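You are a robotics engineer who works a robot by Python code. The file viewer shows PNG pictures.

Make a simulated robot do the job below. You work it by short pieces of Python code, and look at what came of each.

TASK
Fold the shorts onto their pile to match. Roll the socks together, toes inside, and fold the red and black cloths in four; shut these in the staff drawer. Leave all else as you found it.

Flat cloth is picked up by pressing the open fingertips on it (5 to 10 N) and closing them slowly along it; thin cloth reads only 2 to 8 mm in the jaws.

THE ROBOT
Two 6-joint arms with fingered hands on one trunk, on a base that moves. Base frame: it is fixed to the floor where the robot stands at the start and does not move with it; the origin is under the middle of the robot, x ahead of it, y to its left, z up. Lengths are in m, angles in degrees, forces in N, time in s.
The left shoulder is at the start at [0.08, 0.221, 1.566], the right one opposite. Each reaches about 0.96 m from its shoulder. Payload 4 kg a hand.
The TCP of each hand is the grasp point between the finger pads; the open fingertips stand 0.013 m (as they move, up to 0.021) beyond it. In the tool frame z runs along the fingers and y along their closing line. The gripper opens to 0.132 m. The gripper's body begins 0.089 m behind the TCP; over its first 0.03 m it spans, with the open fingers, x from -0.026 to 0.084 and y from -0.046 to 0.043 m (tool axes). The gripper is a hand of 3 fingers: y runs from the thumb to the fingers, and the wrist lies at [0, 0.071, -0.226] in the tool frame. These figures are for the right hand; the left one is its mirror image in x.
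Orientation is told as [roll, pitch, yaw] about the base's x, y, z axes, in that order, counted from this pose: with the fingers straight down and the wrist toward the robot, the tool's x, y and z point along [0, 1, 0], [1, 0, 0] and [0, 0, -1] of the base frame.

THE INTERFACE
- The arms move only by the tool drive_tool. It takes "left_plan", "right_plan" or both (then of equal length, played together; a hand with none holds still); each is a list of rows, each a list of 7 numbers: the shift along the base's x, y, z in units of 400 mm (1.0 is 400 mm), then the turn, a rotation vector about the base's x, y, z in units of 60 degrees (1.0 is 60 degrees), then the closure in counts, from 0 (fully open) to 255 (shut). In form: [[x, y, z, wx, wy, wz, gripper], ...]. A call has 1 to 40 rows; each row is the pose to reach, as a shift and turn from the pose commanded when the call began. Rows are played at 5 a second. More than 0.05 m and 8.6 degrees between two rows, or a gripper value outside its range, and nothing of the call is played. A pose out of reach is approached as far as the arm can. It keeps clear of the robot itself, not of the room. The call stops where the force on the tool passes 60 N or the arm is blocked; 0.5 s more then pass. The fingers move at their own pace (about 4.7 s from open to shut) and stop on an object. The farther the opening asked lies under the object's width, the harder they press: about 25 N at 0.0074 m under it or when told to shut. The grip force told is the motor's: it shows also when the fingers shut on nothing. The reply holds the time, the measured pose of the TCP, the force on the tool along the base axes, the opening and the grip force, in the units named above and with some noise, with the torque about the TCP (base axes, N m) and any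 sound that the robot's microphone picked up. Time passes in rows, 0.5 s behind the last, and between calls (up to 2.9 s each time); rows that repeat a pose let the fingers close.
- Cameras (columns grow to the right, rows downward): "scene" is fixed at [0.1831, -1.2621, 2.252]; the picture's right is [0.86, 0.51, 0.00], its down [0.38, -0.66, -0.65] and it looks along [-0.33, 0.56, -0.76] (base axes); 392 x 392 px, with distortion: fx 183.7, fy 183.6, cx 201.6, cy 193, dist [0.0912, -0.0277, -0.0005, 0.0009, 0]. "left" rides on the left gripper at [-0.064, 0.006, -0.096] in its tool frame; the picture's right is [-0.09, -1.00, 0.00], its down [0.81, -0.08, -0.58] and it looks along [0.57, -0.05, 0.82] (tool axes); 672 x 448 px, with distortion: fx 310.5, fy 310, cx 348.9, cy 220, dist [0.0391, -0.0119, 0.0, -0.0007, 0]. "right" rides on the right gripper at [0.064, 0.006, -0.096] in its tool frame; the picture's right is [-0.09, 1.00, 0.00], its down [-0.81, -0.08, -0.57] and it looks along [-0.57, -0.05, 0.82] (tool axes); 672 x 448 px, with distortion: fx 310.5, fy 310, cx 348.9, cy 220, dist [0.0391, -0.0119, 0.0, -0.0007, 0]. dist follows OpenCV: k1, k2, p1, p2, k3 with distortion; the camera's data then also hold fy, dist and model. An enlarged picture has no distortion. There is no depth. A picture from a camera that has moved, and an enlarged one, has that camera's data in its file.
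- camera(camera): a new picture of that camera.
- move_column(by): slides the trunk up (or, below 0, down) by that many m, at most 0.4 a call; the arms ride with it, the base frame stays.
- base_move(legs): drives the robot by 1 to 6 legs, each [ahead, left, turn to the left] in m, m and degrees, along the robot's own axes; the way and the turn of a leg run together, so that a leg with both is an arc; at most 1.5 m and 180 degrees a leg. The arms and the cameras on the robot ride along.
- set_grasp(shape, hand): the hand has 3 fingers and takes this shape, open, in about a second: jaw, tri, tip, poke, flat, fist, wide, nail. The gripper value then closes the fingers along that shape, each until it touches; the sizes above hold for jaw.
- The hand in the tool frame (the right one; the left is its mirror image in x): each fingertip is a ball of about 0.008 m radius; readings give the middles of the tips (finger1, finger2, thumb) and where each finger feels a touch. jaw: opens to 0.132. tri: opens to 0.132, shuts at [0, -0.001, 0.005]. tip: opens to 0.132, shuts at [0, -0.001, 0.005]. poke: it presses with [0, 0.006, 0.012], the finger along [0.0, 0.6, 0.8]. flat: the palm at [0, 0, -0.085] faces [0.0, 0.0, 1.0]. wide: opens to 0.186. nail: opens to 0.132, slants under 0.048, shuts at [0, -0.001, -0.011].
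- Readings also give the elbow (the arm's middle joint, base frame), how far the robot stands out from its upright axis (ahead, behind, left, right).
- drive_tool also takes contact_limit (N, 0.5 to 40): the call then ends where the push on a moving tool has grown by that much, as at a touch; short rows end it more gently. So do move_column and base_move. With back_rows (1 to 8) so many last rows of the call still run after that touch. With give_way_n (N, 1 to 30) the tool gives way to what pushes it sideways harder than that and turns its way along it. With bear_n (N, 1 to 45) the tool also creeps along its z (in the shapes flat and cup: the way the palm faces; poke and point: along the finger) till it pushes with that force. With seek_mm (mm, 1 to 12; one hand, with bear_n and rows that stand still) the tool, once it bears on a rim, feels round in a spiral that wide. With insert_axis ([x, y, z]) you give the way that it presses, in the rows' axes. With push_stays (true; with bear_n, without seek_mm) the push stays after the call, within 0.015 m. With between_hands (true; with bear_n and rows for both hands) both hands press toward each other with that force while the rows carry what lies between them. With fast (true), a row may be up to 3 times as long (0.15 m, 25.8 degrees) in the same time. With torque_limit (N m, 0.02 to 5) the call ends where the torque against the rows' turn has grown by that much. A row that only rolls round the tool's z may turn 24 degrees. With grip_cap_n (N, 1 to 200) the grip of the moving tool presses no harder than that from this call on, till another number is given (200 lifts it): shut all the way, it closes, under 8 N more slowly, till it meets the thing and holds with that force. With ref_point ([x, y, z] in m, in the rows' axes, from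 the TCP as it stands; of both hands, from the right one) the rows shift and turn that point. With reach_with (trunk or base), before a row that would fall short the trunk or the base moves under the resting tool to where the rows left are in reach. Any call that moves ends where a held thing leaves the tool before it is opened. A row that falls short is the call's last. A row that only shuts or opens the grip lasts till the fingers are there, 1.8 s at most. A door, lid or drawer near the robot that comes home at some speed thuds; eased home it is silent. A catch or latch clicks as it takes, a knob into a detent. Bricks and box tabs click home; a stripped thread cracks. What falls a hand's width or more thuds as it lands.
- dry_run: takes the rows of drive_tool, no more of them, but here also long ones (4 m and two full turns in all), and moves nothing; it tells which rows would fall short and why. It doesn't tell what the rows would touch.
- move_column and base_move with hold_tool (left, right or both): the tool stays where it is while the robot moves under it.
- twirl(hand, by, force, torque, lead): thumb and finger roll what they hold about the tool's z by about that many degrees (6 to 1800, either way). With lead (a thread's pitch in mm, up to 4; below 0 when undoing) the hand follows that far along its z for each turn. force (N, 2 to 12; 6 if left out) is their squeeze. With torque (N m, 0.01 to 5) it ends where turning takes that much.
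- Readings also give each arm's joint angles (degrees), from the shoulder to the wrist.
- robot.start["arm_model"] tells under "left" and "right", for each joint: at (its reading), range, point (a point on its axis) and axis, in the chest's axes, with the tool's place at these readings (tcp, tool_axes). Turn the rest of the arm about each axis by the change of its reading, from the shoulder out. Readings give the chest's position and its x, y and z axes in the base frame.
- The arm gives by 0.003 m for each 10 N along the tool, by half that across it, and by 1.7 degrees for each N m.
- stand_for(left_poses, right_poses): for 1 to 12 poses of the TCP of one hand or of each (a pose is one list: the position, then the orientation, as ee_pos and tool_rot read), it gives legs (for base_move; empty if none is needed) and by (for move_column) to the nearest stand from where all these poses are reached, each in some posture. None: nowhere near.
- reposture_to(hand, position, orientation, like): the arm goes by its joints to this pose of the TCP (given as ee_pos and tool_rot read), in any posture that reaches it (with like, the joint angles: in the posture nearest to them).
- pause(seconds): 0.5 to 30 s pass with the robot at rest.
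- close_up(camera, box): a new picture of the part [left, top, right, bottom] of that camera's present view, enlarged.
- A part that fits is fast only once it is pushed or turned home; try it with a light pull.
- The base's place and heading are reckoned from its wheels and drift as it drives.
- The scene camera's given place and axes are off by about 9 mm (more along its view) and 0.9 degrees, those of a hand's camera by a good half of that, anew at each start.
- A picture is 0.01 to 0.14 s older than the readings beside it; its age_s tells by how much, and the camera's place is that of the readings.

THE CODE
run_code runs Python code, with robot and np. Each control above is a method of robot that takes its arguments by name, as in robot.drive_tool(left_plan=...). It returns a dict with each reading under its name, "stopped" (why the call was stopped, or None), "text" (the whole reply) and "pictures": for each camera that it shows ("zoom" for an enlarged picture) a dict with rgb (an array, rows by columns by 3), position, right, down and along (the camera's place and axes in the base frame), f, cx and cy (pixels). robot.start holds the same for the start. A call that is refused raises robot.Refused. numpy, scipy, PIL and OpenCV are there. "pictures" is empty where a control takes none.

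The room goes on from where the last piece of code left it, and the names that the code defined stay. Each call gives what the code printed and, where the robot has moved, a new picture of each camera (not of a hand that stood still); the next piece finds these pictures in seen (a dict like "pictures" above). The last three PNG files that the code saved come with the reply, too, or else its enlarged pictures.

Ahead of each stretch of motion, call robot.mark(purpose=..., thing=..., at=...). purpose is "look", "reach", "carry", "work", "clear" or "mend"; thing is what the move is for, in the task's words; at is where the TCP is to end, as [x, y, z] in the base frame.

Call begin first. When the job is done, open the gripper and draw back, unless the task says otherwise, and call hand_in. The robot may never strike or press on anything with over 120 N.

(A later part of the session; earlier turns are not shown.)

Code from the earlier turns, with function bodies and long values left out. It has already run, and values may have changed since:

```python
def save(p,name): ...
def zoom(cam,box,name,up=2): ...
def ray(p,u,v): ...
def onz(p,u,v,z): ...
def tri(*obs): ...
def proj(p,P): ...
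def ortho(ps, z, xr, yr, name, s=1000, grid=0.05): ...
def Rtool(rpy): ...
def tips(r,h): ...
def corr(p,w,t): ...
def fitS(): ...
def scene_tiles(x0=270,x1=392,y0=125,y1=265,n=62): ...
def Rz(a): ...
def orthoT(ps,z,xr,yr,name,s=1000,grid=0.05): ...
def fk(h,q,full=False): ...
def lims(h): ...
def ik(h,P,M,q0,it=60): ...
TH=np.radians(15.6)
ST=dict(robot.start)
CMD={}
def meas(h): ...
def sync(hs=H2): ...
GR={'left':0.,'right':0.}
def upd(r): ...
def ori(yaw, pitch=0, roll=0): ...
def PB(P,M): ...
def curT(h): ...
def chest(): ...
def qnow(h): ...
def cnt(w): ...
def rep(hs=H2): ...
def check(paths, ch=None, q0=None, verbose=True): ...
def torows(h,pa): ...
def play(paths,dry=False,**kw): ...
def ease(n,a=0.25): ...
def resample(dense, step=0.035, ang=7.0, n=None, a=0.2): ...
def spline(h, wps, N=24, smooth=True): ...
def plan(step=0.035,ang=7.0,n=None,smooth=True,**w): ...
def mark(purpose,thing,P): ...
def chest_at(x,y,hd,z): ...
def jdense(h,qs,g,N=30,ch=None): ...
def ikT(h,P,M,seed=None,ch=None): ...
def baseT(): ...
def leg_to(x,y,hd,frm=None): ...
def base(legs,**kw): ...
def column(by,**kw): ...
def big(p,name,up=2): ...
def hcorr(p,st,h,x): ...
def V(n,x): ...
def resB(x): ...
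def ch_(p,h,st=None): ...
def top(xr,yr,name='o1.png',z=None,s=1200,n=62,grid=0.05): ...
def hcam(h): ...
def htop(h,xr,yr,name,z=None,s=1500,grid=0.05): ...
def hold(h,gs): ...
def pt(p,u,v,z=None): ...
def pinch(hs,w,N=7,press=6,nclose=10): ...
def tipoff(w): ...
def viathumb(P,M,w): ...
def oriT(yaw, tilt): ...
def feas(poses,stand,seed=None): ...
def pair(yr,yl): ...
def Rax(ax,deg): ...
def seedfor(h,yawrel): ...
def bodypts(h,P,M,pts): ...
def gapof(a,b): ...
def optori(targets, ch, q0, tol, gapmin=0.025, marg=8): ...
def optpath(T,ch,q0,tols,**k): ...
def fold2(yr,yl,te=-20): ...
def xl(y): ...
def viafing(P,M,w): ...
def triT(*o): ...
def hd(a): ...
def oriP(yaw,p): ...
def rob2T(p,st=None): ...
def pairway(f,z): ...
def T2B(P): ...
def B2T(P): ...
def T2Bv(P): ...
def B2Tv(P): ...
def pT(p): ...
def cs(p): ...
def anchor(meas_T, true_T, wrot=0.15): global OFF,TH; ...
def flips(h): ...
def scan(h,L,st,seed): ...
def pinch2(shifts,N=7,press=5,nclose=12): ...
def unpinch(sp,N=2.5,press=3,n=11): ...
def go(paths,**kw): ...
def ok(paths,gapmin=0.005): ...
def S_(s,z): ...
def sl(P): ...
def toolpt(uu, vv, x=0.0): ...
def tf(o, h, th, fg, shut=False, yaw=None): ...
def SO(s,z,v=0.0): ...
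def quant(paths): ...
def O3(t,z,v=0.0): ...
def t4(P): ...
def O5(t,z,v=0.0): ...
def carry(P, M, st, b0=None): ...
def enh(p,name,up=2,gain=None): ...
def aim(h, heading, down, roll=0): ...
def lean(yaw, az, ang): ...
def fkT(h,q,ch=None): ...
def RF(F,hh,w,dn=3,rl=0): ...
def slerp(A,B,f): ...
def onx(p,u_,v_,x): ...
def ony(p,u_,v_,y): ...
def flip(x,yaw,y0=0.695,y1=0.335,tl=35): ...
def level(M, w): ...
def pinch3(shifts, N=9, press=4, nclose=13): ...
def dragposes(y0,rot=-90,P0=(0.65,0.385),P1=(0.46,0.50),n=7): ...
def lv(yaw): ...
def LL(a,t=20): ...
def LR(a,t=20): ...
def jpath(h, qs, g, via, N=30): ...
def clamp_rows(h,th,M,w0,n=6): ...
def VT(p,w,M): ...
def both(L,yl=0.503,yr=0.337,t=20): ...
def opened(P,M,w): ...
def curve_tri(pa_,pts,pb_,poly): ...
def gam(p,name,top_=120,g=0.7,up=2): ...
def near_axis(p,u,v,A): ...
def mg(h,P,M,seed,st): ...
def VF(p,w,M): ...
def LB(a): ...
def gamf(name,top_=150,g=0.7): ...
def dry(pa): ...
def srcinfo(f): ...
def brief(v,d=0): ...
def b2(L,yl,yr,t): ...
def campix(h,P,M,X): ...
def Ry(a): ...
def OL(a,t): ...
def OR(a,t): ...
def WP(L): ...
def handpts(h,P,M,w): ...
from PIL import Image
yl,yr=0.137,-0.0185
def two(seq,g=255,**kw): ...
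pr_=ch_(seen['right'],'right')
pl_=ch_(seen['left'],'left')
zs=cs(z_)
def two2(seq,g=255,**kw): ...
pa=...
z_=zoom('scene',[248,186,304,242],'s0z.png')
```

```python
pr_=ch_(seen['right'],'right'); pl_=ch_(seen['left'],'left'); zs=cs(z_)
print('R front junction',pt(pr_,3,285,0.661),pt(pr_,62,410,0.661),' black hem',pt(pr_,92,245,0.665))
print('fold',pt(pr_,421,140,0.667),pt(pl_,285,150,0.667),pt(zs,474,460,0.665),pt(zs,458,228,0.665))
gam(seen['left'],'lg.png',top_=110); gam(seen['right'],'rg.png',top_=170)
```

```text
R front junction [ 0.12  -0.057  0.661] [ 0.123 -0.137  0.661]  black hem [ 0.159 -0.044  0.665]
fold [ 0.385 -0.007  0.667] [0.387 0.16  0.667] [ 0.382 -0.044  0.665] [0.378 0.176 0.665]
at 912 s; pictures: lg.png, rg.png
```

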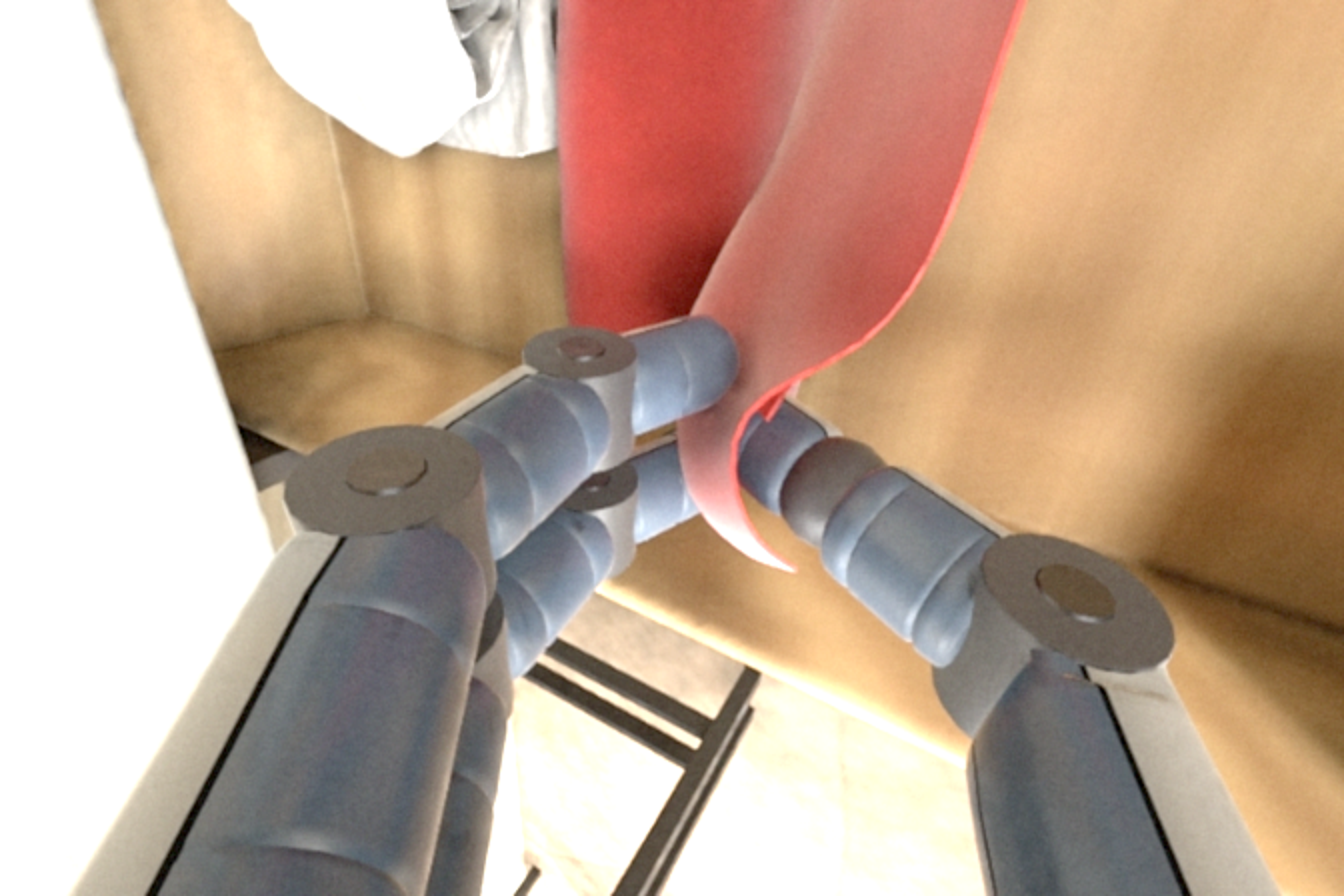

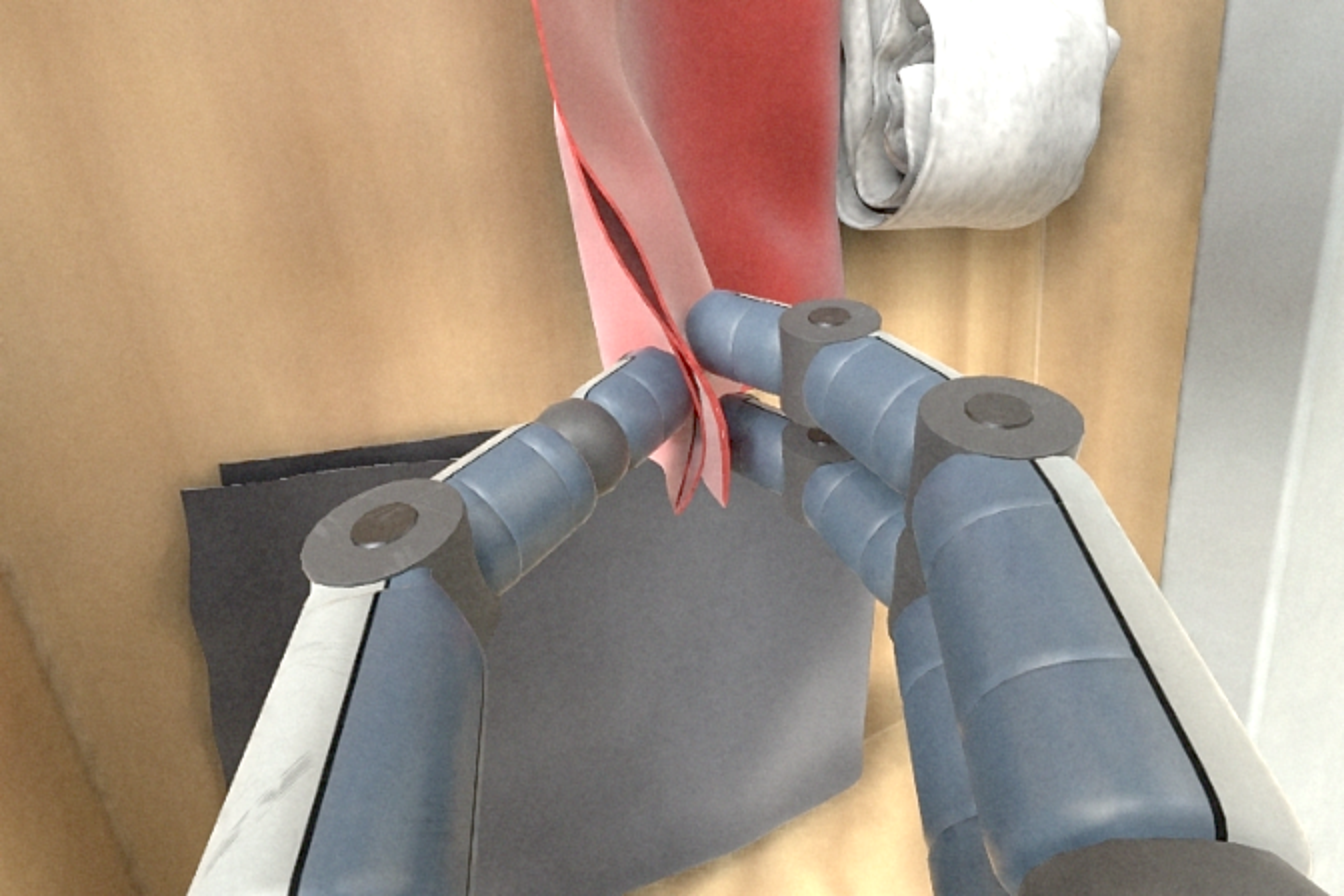

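```python
mark('carry','red cloth',np.array([0.193,yl,0.684]))
pa=two2([(0.243,0.239,0.742,22),(0.214,0.212,0.713,14),(0.194,0.194,0.686,8)],step=0.012)
print(len(pa['left']),dry(pa))
r=go(pa,contact_limit=6)
rep()
z_=zoom('scene',[248,186,304,242],'s0z.png')
```

```text
12 True
t 918.2 stopped: None base [-0.2082, 0.0179, 15.5] chest z 1.4401
  left T [0.194 0.134 0.686] rot [-4.9, -7.9, 15.4] F [0.5, -0.5, 0.3] open 0.0 gf 24.5 q [-20.4   5.6  64.7  14.4 -99.3  17. ]
  right T [ 0.194 -0.021  0.686] rot [20.1, -8.1, 15.3] F [-0.3, 0.4, 1.8] open 0.0 gf 25.2 q [ -8.9   3.5  64.8  20.3 -98.9  -2. ]
at 918 s; pictures: scene, right, left, s0z.png
```

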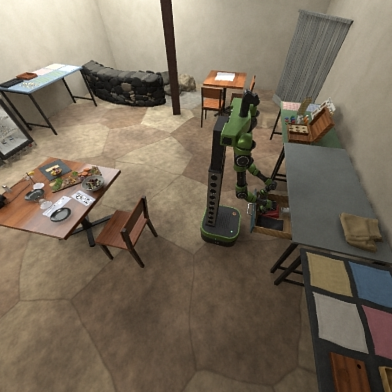

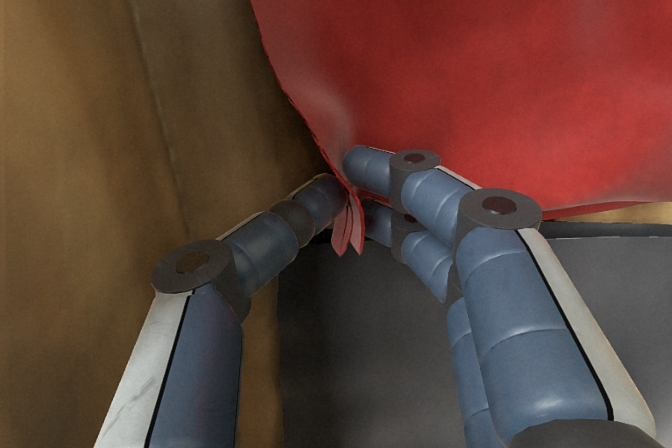

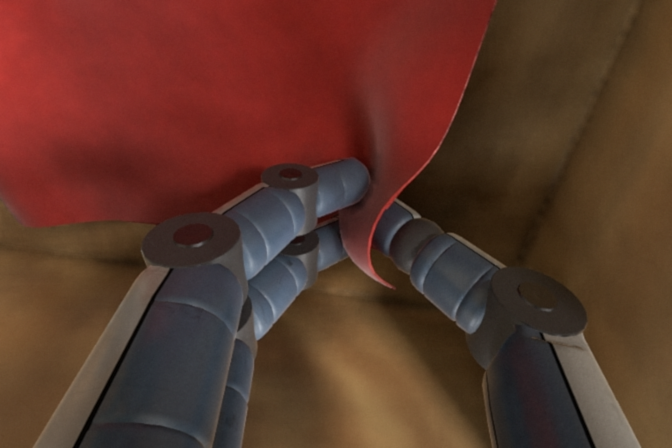

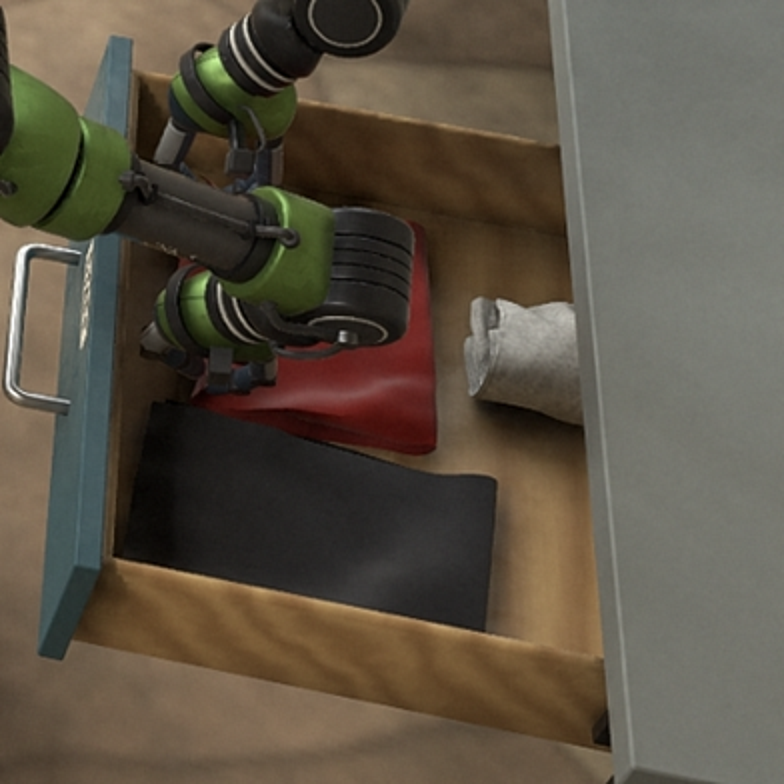

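```python
mark('clear','red cloth',np.array([0.19,0.15,0.86]))
def two3(seq,**kw): return plan(left=[(np.array([x,yl-0.002+dl,z]),OL(l,5),cnt(w)) for x,z,l,w,dl in seq],right=[(np.array([x,yr-0.001-dl*0.3,z]),OR(l,20),cnt(w)) for x,z,l,w,dl in seq],**kw)
rows={h:[(CMD[h][0],CMD[h][1],cnt(w)) for w in (0.006,0.012,0.018,0.024,0.028,0.028)] for h in ('left','right')}
r=play(rows)
rep()
pa=two3([(0.191,0.705,6,0.03,0),(0.186,0.735,6,0.032,0),(0.188,0.79,12,0.032,0.003),(0.19,0.86,24,0.032,0.02)],step=0.016)
print(len(pa['left']),dry(pa))
r=go(pa)
rep()
z_=zoom('scene',[248,186,304,242],'s0z.png')
```

```text
t 920.9 stopped: None base [-0.2082, 0.0179, 15.5] chest z 1.4401
  left T [0.194 0.134 0.686] rot [-4.9, -7.9, 15.4] F [0.0, -0.5, -0.5] open 0.0278 gf 0.0 q [-20.4   5.7  64.4  14.4 -99.2  16.9]
  right T [ 0.194 -0.021  0.686] rot [20.1, -8.1, 15.3] F [0.4, 0.2, 0.4] open 0.0287 gf 0.0 q [ -8.9   3.5  64.7  20.3 -98.8  -2. ]
14 True
Traceback (most recent call last):
  File "code406", line 8, in <module>
    r=go(pa)
  File "code95", line 13, in go
    ok(paths);return play(paths,**kw)
    ~~^^^^^^^
  File "code96", line 9, in ok
    if h in paths: assert worst<1.5e-3 and min(mg[1:] or mg)>0.8,(h,worst,np.round(mg),q.round())
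                          ^^^^^^^^^^^^^^^^^^^^^^^^^^^^^^^^^^^^^^
AssertionError: ('left', np.float64(5.261997897344175e-05), array([14., 11.,  9.,  6.,  5.,  3.,  2.,  1.,  1.,  1.,  1.,  0.,  0.,  0.]), array([ -21.,  -10.,  112.,   10., -115.,   21.]))
at 921 s; pictures: scene, right, left
```

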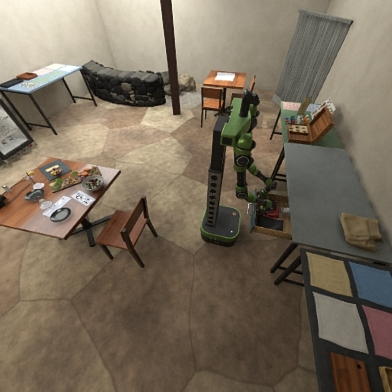

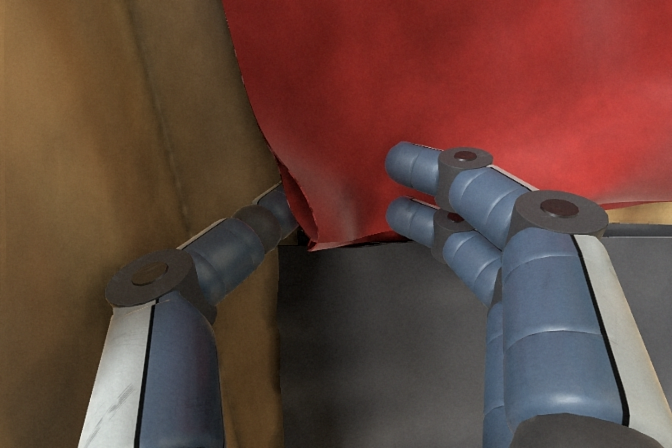

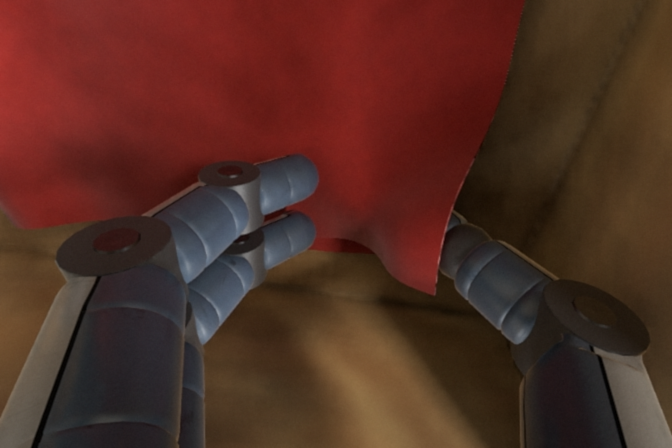

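```python
pa=two3([(0.191,0.705,6,0.03,0),(0.187,0.735,10,0.032,0),(0.192,0.79,21,0.032,0.003),(0.20,0.86,36,0.032,0.02)],step=0.016)
print(len(pa['left']),dry(pa))
r=go(pa)
rep()
z_=zoom('scene',[248,186,304,242],'s0z.png')
```

```text
14 True
t 924.1 stopped: None base [-0.2082, 0.0179, 15.5] chest z 1.4401
  left T [0.2   0.153 0.86 ] rot [-4.6, -35.9, 15.2] F [2.7, -1.8, -1.2] open 0.031 gf 0.0 q [ -24.5  -15.9  114.7    5.  -101.1   22.3]
  right T [ 0.2   -0.028  0.86 ] rot [20.1, -36.0, 15.3] F [0.7, 0.4, 0.1] open 0.0318 gf 0.0 q [-10.8 -18.  114.6  16.3 -99.    0.6]
at 924 s; pictures: scene, right, left, s0z.png
```

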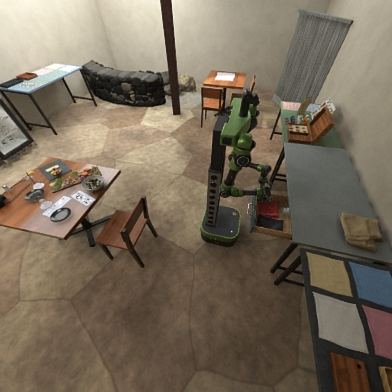

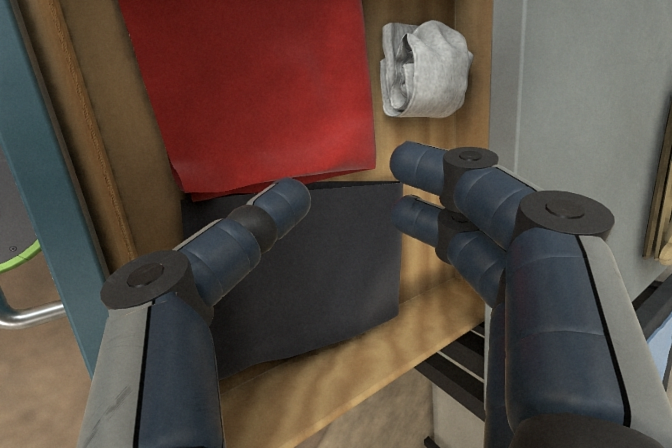

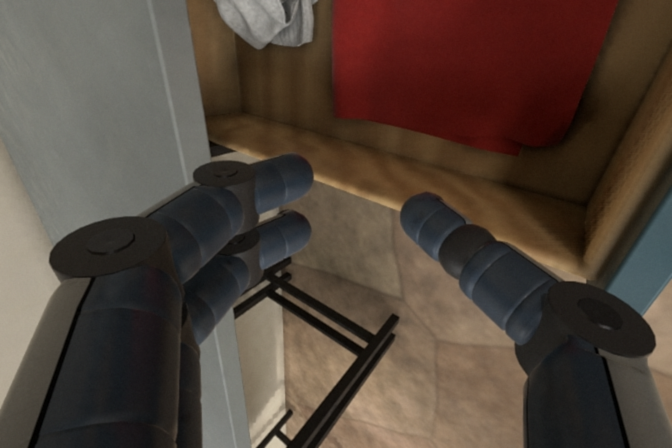

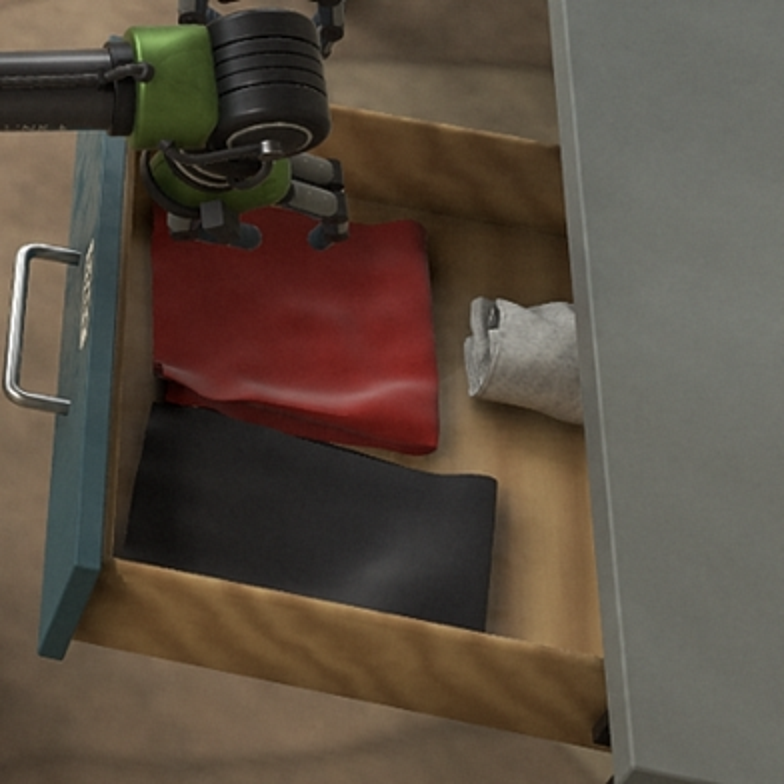

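```python
zl=zoom('left',[320,0,640,213],'zl.png',up=1); zlg=gam(zl,'zl.png',top_=110)
zr=zoom('right',[110,0,490,253],'zr.png',up=2)
pl_=ch_(seen['left'],'left'); pr_=ch_(seen['right'],'right')
print('K1',pt(pl_,518,155,0.663),'K4',pt(pl_,563,143,0.666),'fold L',pt(pl_,336,118,0.666))
print('R near',pt(pr_,186,192,0.668),pt(pr_,193,200,0.663),'fold R',pt(pr_,376,168,0.668))
zs2=zoom('scene',[254,196,294,236],'s1z.png')
```

```text
K1 [0.175 0.169 0.663] K4 [0.15  0.152 0.666] fold L [0.355 0.174 0.666]
R near [ 0.162 -0.038  0.668] [ 0.167 -0.046  0.663] fold R [ 0.364 -0.044  0.668]
at 924 s; pictures: zl.png, zr.png, s1z.png
```

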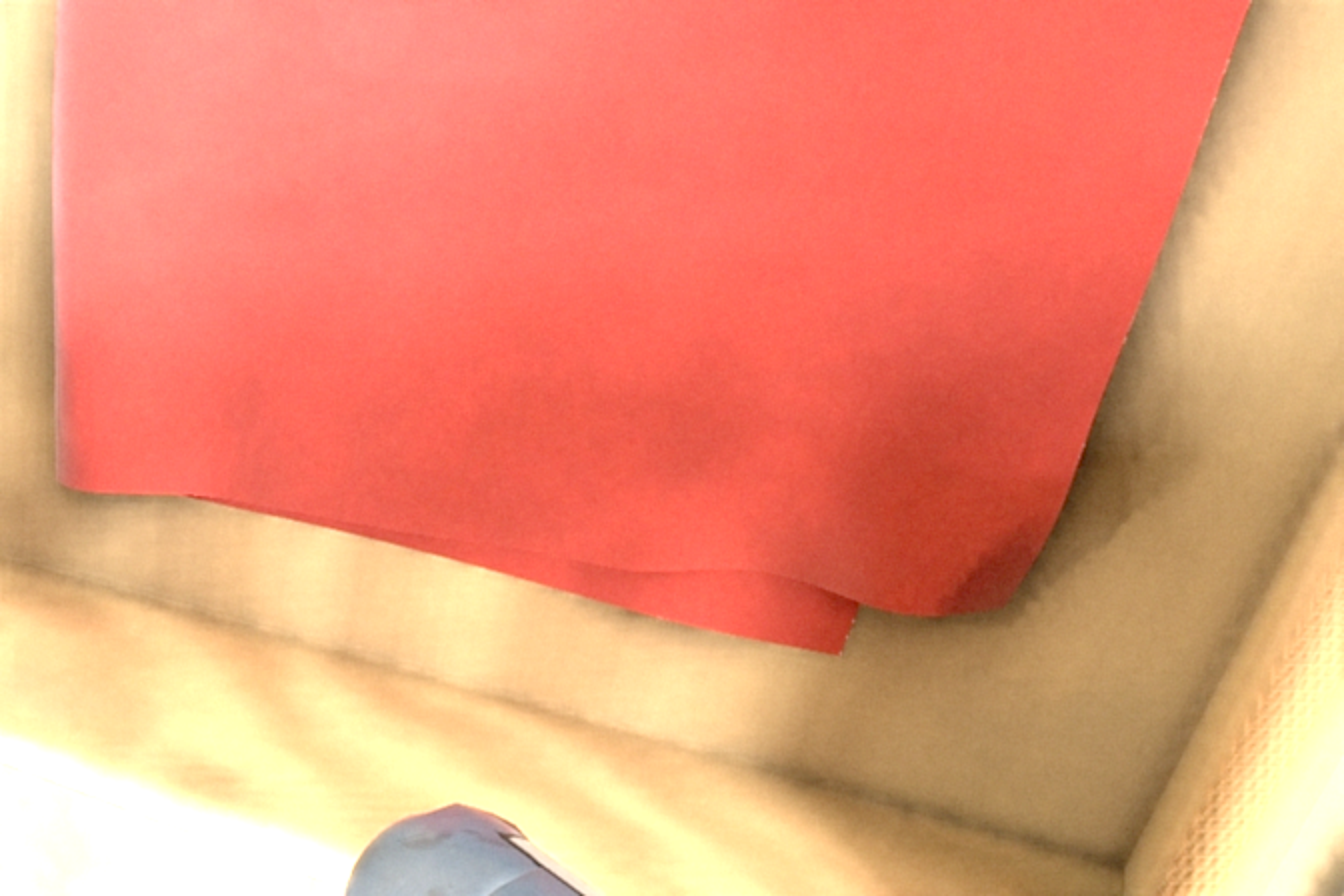

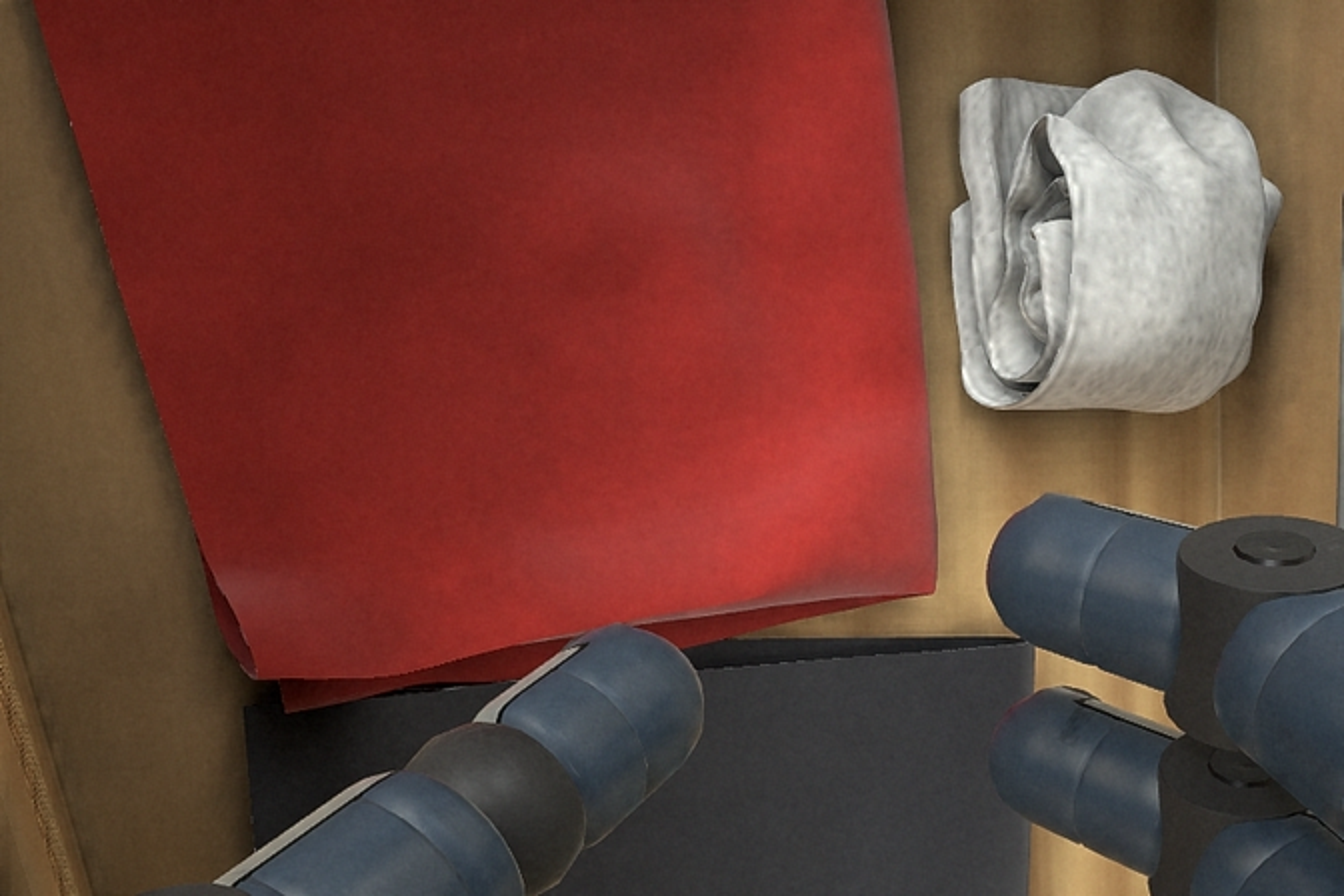

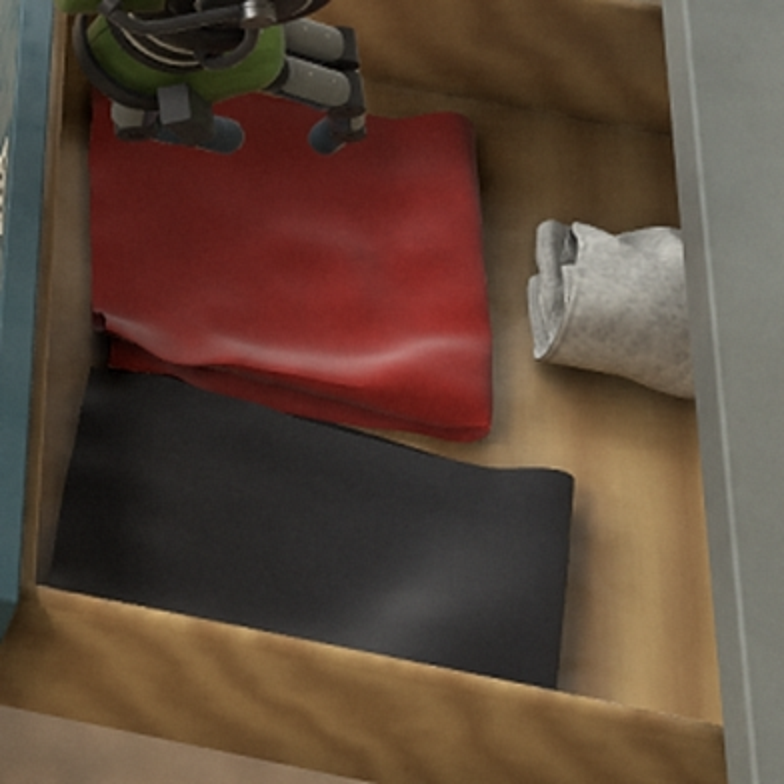

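```python
print('panel top outer',pt(pr_,2,150,0.768),pt(pr_,60,300,0.768),pt(pr_,88,375,0.768),' inner',pt(pr_,8,10,0.768),pt(pr_,100,270,0.768))
print('bar corner',pt(pr_,12,322,0.70))
st=(*baseT(),chest()[0][2]); print(st, ST.get('stands out') , [k for k in ST if 'out' in k or 'elbow' in k])
for t in (20,0,-10):
  for l0 in (45,52,60):
    L=[(np.array([x,-0.035,z]),OR(l,t)) for x,z,l in [(0.14,0.85,40),(0.07,0.82,(40+l0)/2),(0.045,0.775,l0),(0.055,0.738,l0),(0.15,0.738,l0),(0.25,0.738,(l0+62)/2),(0.33,0.738,62),(0.41,0.738,62)]]
    print(t,l0,scan('right',L,st,qnow('right')))
print(lims('right'))
print(ST['text'][-900:])
```

```text
panel top outer [0.09  0.001 0.768] [ 0.091 -0.068  0.768] [ 0.091 -0.111  0.768]  inner [0.106 0.054 0.768] [ 0.108 -0.059  0.768]
bar corner [ 0.053 -0.096  0.7  ]
(np.float64(-0.2080834992655512), np.float64(0.06530518950290085), np.float64(0.06241931861561589), np.float64(1.4401)) [0.45, 0.29, 0.32, 0.3] ['left_elbow', 'right_elbow', 'stands out', "left joints allow a turn about the tool's z of", "right joints allow a turn about the tool's z of", 'right hand out of reach, approached as far as the arm can']
20 45 [26, 26, 24, 28, 40, 51, 61, 55]
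20 52 [26, 24, 23, 27, 38, 50, 61, 55]
20 60 [26, 23, 22, 26, 37, 49, 61, 55]
0 45 [21, 29, 31, 34, 43, 53, 62, 56]
0 52 [21, 29, 30, 33, 41, 52, 62, 56]
0 60 [21, 30, 24, 28, 40, 51, 62, 56]
-10 45 [15, 23, 32, 38, 38, 48, 60, 51]
-10 52 [15, 26, 32, 35, 45, 52, 60, 51]
-10 60 [15, 29, 23, 27, 44, 55, 60, 51]
[[-107.  107.]
 [ -66.  124.]
 [   2.  147.]
 [-164.  164.]
 [-115.  115.]
 [-172.  172.]]
0]
left_opening: 0.1319
left_gripper_force: 0.1
left_shape: jaw
left_fingertips: [[-0.012, 0.0741, 0.0042], [0.0122, 0.0733, 0.0047], [-0.0003, -0.0752, 0.0039]]
left_joint angles: [11.7, 17.6, 0.0, 56.9, -8.1, -113.5, -12.4]
left_elbow: [0.226, 0.251, 1.219]
right_ee_pos: [0.401, -0.1086, 0.8477]
right_tool_rot: [-0.1, 0.1, 0.1]
right_ft_force: [0.0, 0.0, 0.0]
right_torque: [0.0, 0.0, 0.0]
right_opening: 0.1319
right_gripper_force: 0.0
right_shape: jaw
right_fingertips: [[0.0125, 0.0741, 0.0045], [-0.0121, 0.0739, 0.005], [0.001, -0.076, 0.0039]]
right_joint angles: [-16.1, 7.1, 0.0, 68.1, 11.1, -113.7, 16.9]
right_elbow: [0.161, -0.198, 1.198]
trunk travel left (down, up): [-0.818, 0.022]
robot x, y, heading: [-0.0019, -0.0006, -0.3]
stands out: [0.6, 0.29, 0.36, 0.31]
chest position: [0.0036, 0.0008, 1.5654]
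chest axes: [[1.0, 0.0, -0.0023], [0.0, 1.0, -0.0005], [0.0023, 0.0005, 1.0]]
at 924 s; pictures: none, as the robot has not moved
```

```python
yp=-0.035
mark('reach','staff drawer',np.array([0.062,yp,0.738]))
pa=plan(right=[(np.array([0.13,-0.033,0.855]),OR(42,14),cnt(0.022)),(np.array([0.06,yp,0.825]),OR(50,8),cnt(0.010)),(np.array([0.042,yp,0.775]),OR(56,3),cnt(0.001)),(np.array([0.062,yp,0.738]),OR(58,0),cnt(0.001))],
        left=[(np.array([0.195,0.19,0.885]),OL(42,4),cnt(0.055)),(np.array([0.185,0.23,0.91]),OL(47,3),cnt(0.08)),(np.array([0.175,0.265,0.93]),OL(52,1),cnt(0.105)),(np.array([0.17,0.29,0.94]),OL(55,0),0)],step=0.016)
print(len(pa['left']),dry(pa))
r=go(pa)
rep()
z_=zoom('scene',[236,180,304,248],'s0z.png')
```

```text
19 True
t 929.3 stopped: None base [-0.2082, 0.0179, 15.5] chest z 1.4401
  left T [0.169 0.288 0.94 ] rot [0.3, -55.0, 15.1] F [4.1, -1.8, -0.6] open 0.132 gf 0.1 q [  0.2 -36.3 134.6  -0.1 -83.3  -0.2]
  right T [ 0.062 -0.036  0.738] rot [0.0, -58.0, 15.4] F [0.7, 0.5, 0.6] open 0.0 gf 2.8 q [-72.9 -32.   96.  -20.  -60.   82.3]
at 929 s; pictures: scene, right, left, s0z.png
```

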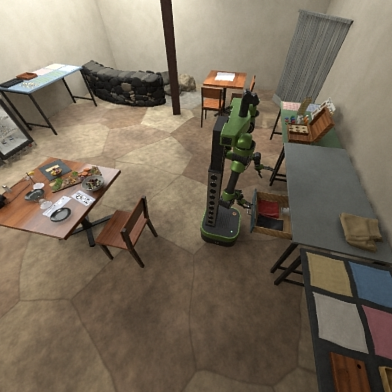

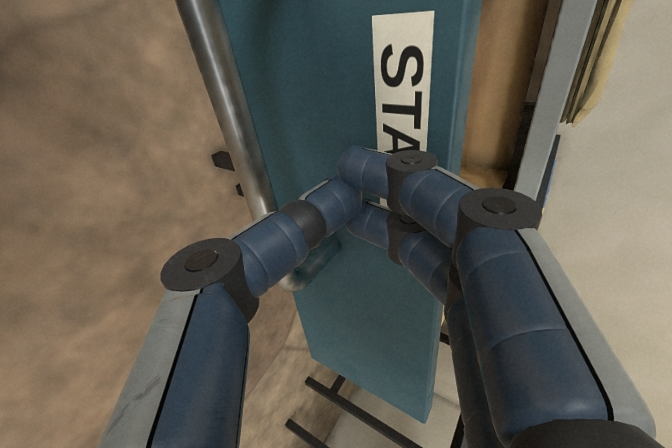

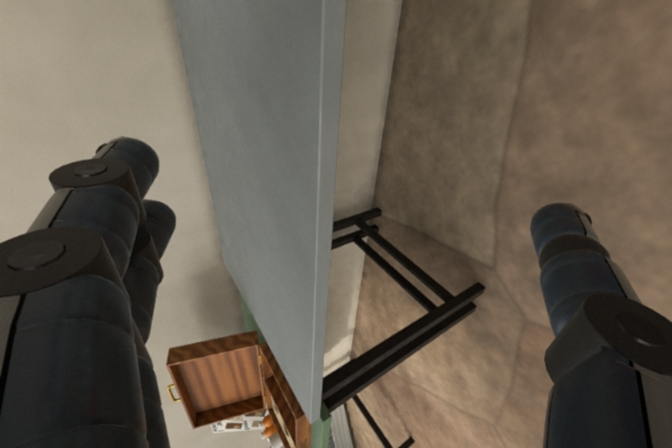

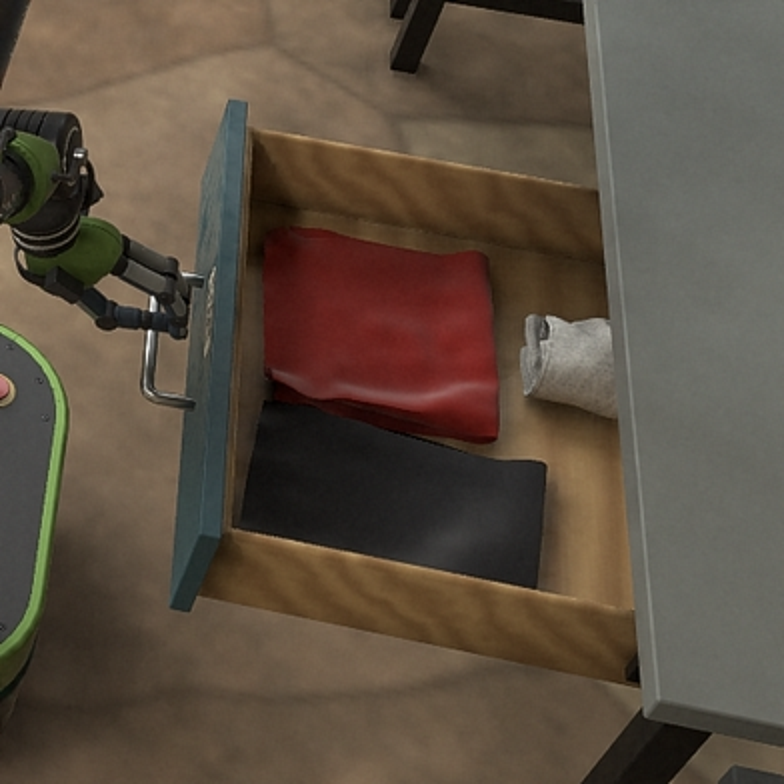

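```python
mark('work','staff drawer',np.array([0.402,yp,0.738]))
xs=[0.067,0.072,0.077,0.083,0.091,0.101]+list(np.arange(0.114,0.345,0.015))+[0.351,0.360,0.367]
g=GR['right']
pa={'right':[(T2B(np.array([x,yp,0.738])),Rz(TH)@OR(58+4*np.clip((x-0.1)/0.22,0,1),0),g) for x in xs]}
print(len(xs),dry(pa))
r=go(pa)
rep(['right']); print(r.get('sound'), [l for l in r['text'].split('\n') if 'sound' in l or 'micro' in l])
z_=zoom('scene',[250,180,318,248],'s0z.png')
```

```text
25 True
t 934.9 stopped: None base [-0.2083, 0.0179, 15.5] chest z 1.4401
  right T [ 0.363 -0.036  0.738] rot [0.2, -61.8, 15.5] F [-7.7, 1.4, 0.6] open 0.0 gf 2.7 q [-19.8   0.5  68.3  -9.4 -48.4  24.4]
None []
at 935 s; pictures: scene, right, s0z.png
```

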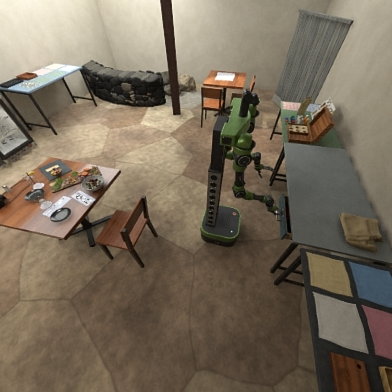

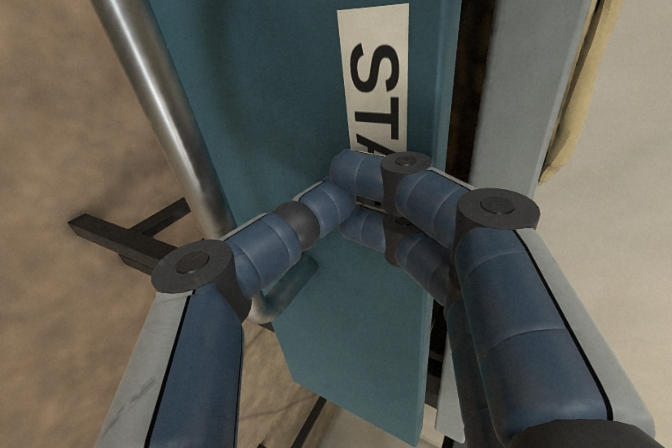

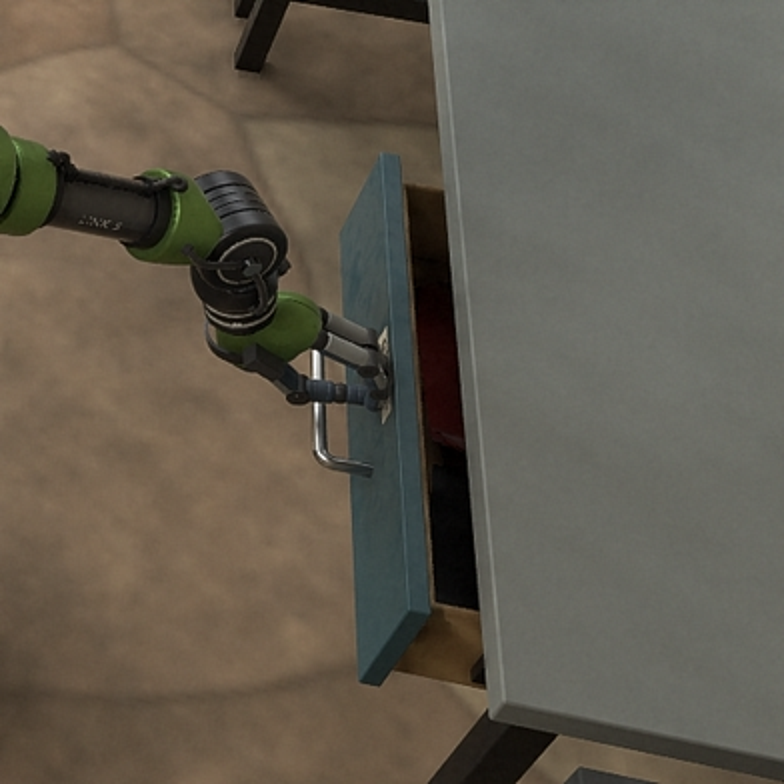

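```python
xs=list(np.arange(0.371,0.4165,0.004))
pa={'right':[(T2B(np.array([x,yp,0.738])),Rz(TH)@OR(62,0),g) for x in xs]}
r=go(pa,contact_limit=8)
rep(['right']); print([l for l in r['text'].split('\n') if 'sound' in l or 'micro' in l or 'click' in l or 'thud' in l])
z_=zoom('scene',[260,186,318,244],'s0z.png')
```

```text
t 937.9 stopped: None base [-0.2082, 0.0178, 15.5] chest z 1.4401
  right T [ 0.412 -0.036  0.737] rot [0.3, -61.9, 15.4] F [-6.9, 1.0, 0.8] open 0.0002 gf 3.1 q [-17.4   8.4  58.6  -8.5 -46.3  21.9]
[]
at 938 s; pictures: scene, right, s0z.png
```

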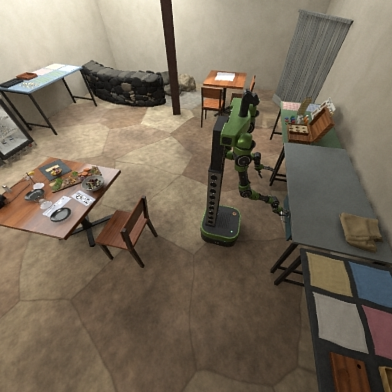

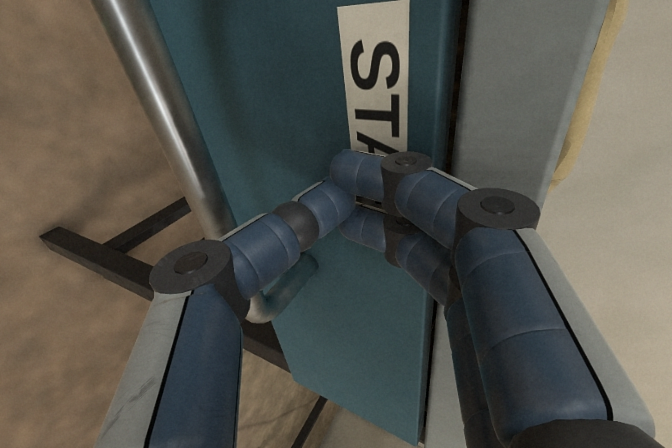

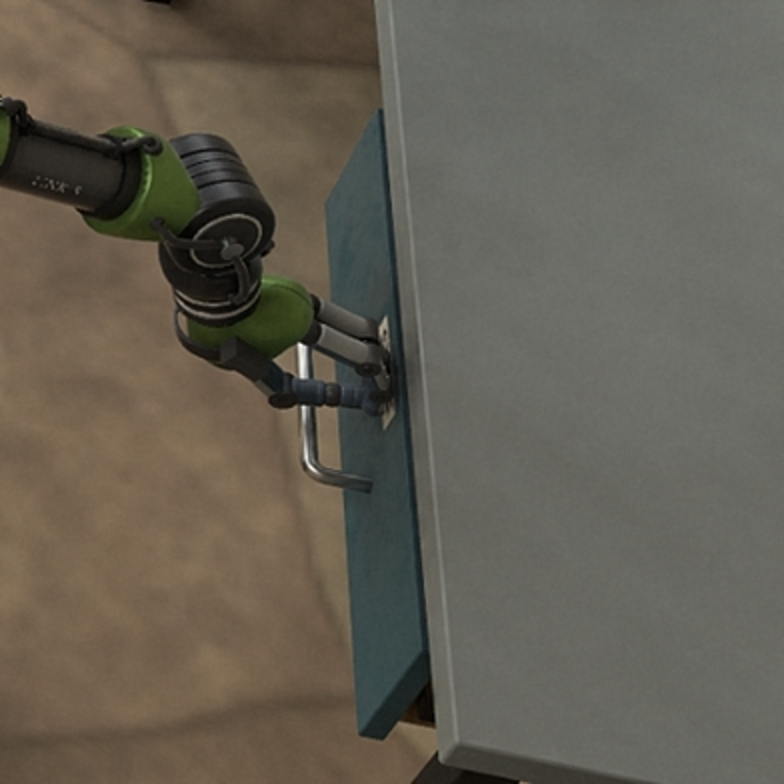

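```python
xs=list(np.arange(0.418,0.4365,0.003))
pa={'right':[(T2B(np.array([x,yp,0.738])),Rz(TH)@OR(62,0),g) for x in xs]}
r=go(pa,contact_limit=7)
rep(['right']); print(r['text'][:700])
z_=zoom('scene',[260,186,318,244],'s0z.png')
```

```text
STOP stopped in row 4 (right hand): the force on the tool changed by as much as was asked; the commanded pose now lies on the row's line, as far along as the tool got
t 939.2 stopped: stopped in row 4 (right hand): the force on the tool changed by as much as was asked; the commanded pose now lies on the row's line, as far along as the tool got base [-0.2081, 0.0179, 15.5] chest z 1.44
  right T [ 0.415 -0.036  0.737] rot [0.3, -61.9, 15.3] F [-4.8, 0.6, 1.1] open 0.0 gf 2.9 q [-17.3   8.8  58.   -8.6 -46.   22. ]
time: 939.2
left_ee_pos: [0.0966, 0.3335, 0.9397]
left_tool_rot: [0.3, -55.0, 15.1]
left_ft_force: [3.5, -1.7, -0.5]
left_torque: [0.2, 0.32, 0.26]
left_opening: 0.132
left_gripper_force: 0.0
left_shape: jaw
left_fingertips: [[-0.0118, 0.0736, 0.0054], [0.0119, 0.0741, 0.0051], [-0.0002, -0.0748, 0.0052]]
left_joint angles: [0.2, -36.3, 0.0, 134.6, -0.1, -83.3, -0.2]
left_elbow: [-0.374, 0.202, 1.115]
right_ee_pos: [0.4192, 0.0858, 0.737]
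right_tool_rot: [0.3, -61.9, 15.3]
right_ft_force: [-4.8, 0.6, 1.1]
right_torque: [-0.17, 0.1, -0.04]
right_opening: 0.0
right_gripper_force: 2.9
right_shape: jaw
right_fingertips: [[0.0121, 0.002, 0.0031], [-0.0119, 0.0025, 0.0036], [0.0007, -0.007, 0.003]
at 939 s; pictures: scene, s0z.png
```

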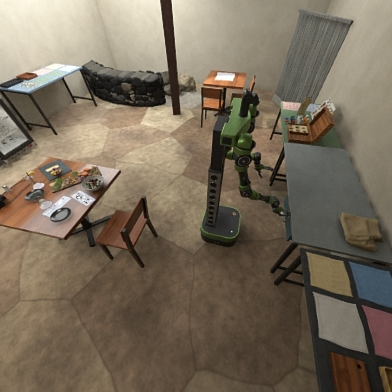

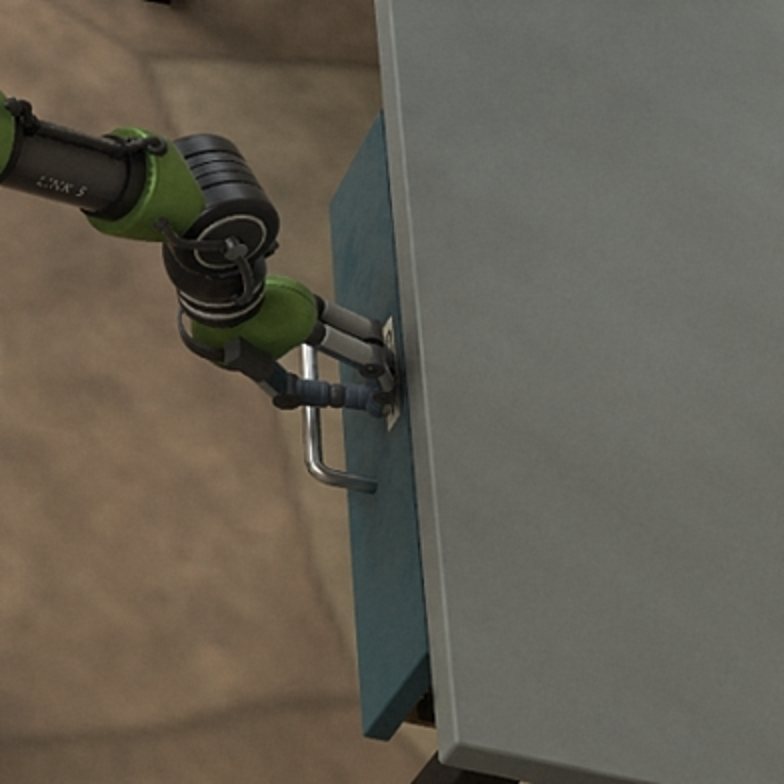

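```python
mark('clear','staff drawer',np.array([0.19,-0.15,0.93]))
pa=plan(right=[(np.array([0.385,yp,0.745]),OR(62,0),g),(np.array([0.33,-0.045,0.775]),OR(61,0),cnt(0.012)),(np.array([0.255,-0.095,0.85]),OR(58,0),cnt(0.07)),(np.array([0.19,-0.15,0.93]),OR(55,0),0)],step=0.016)
print(len(pa['right']),dry(pa))
r=go(pa)
rep()
z_=zoom('scene',[260,186,318,244],'s0z.png')
zs=cs(z_)
now=robot.camera(camera='scene')['pictures']['scene']['rgb']; was=robot.start['pictures']['scene']['rgb']
box=(250,90,392,392)
a=Image.fromarray(was.astype(np.uint8)).crop(box).resize((568,1208),Image.BICUBIC); b=Image.fromarray(now.astype(np.uint8)).crop(box).resize((568,1208),Image.BICUBIC)
c=Image.new('RGB',(1146,1208)); c.paste(a,(0,0)); c.paste(b,(578,0)); c.save('cmp.png')
zp=zoom('scene',[330,200,392,262],'pile.png')
```

```text
25 True
t 944.6 stopped: None base [-0.2082, 0.0179, 15.5] chest z 1.4401
  left T [0.169 0.288 0.94 ] rot [0.3, -55.0, 15.1] F [2.7, -1.5, -0.6] open 0.132 gf 0.0 q [  0.2 -36.3 134.6  -0.1 -83.3  -0.2]
  right T [ 0.191 -0.15   0.931] rot [-0.4, -55.2, 15.9] F [1.2, 0.4, 0.3] open 0.131 gf 0.0 q [ -1.8 -32.4 131.1  -0.7 -83.5   1.6]
at 945 s; pictures: scene, right, s0z.png, cmp.png, pile.png
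```

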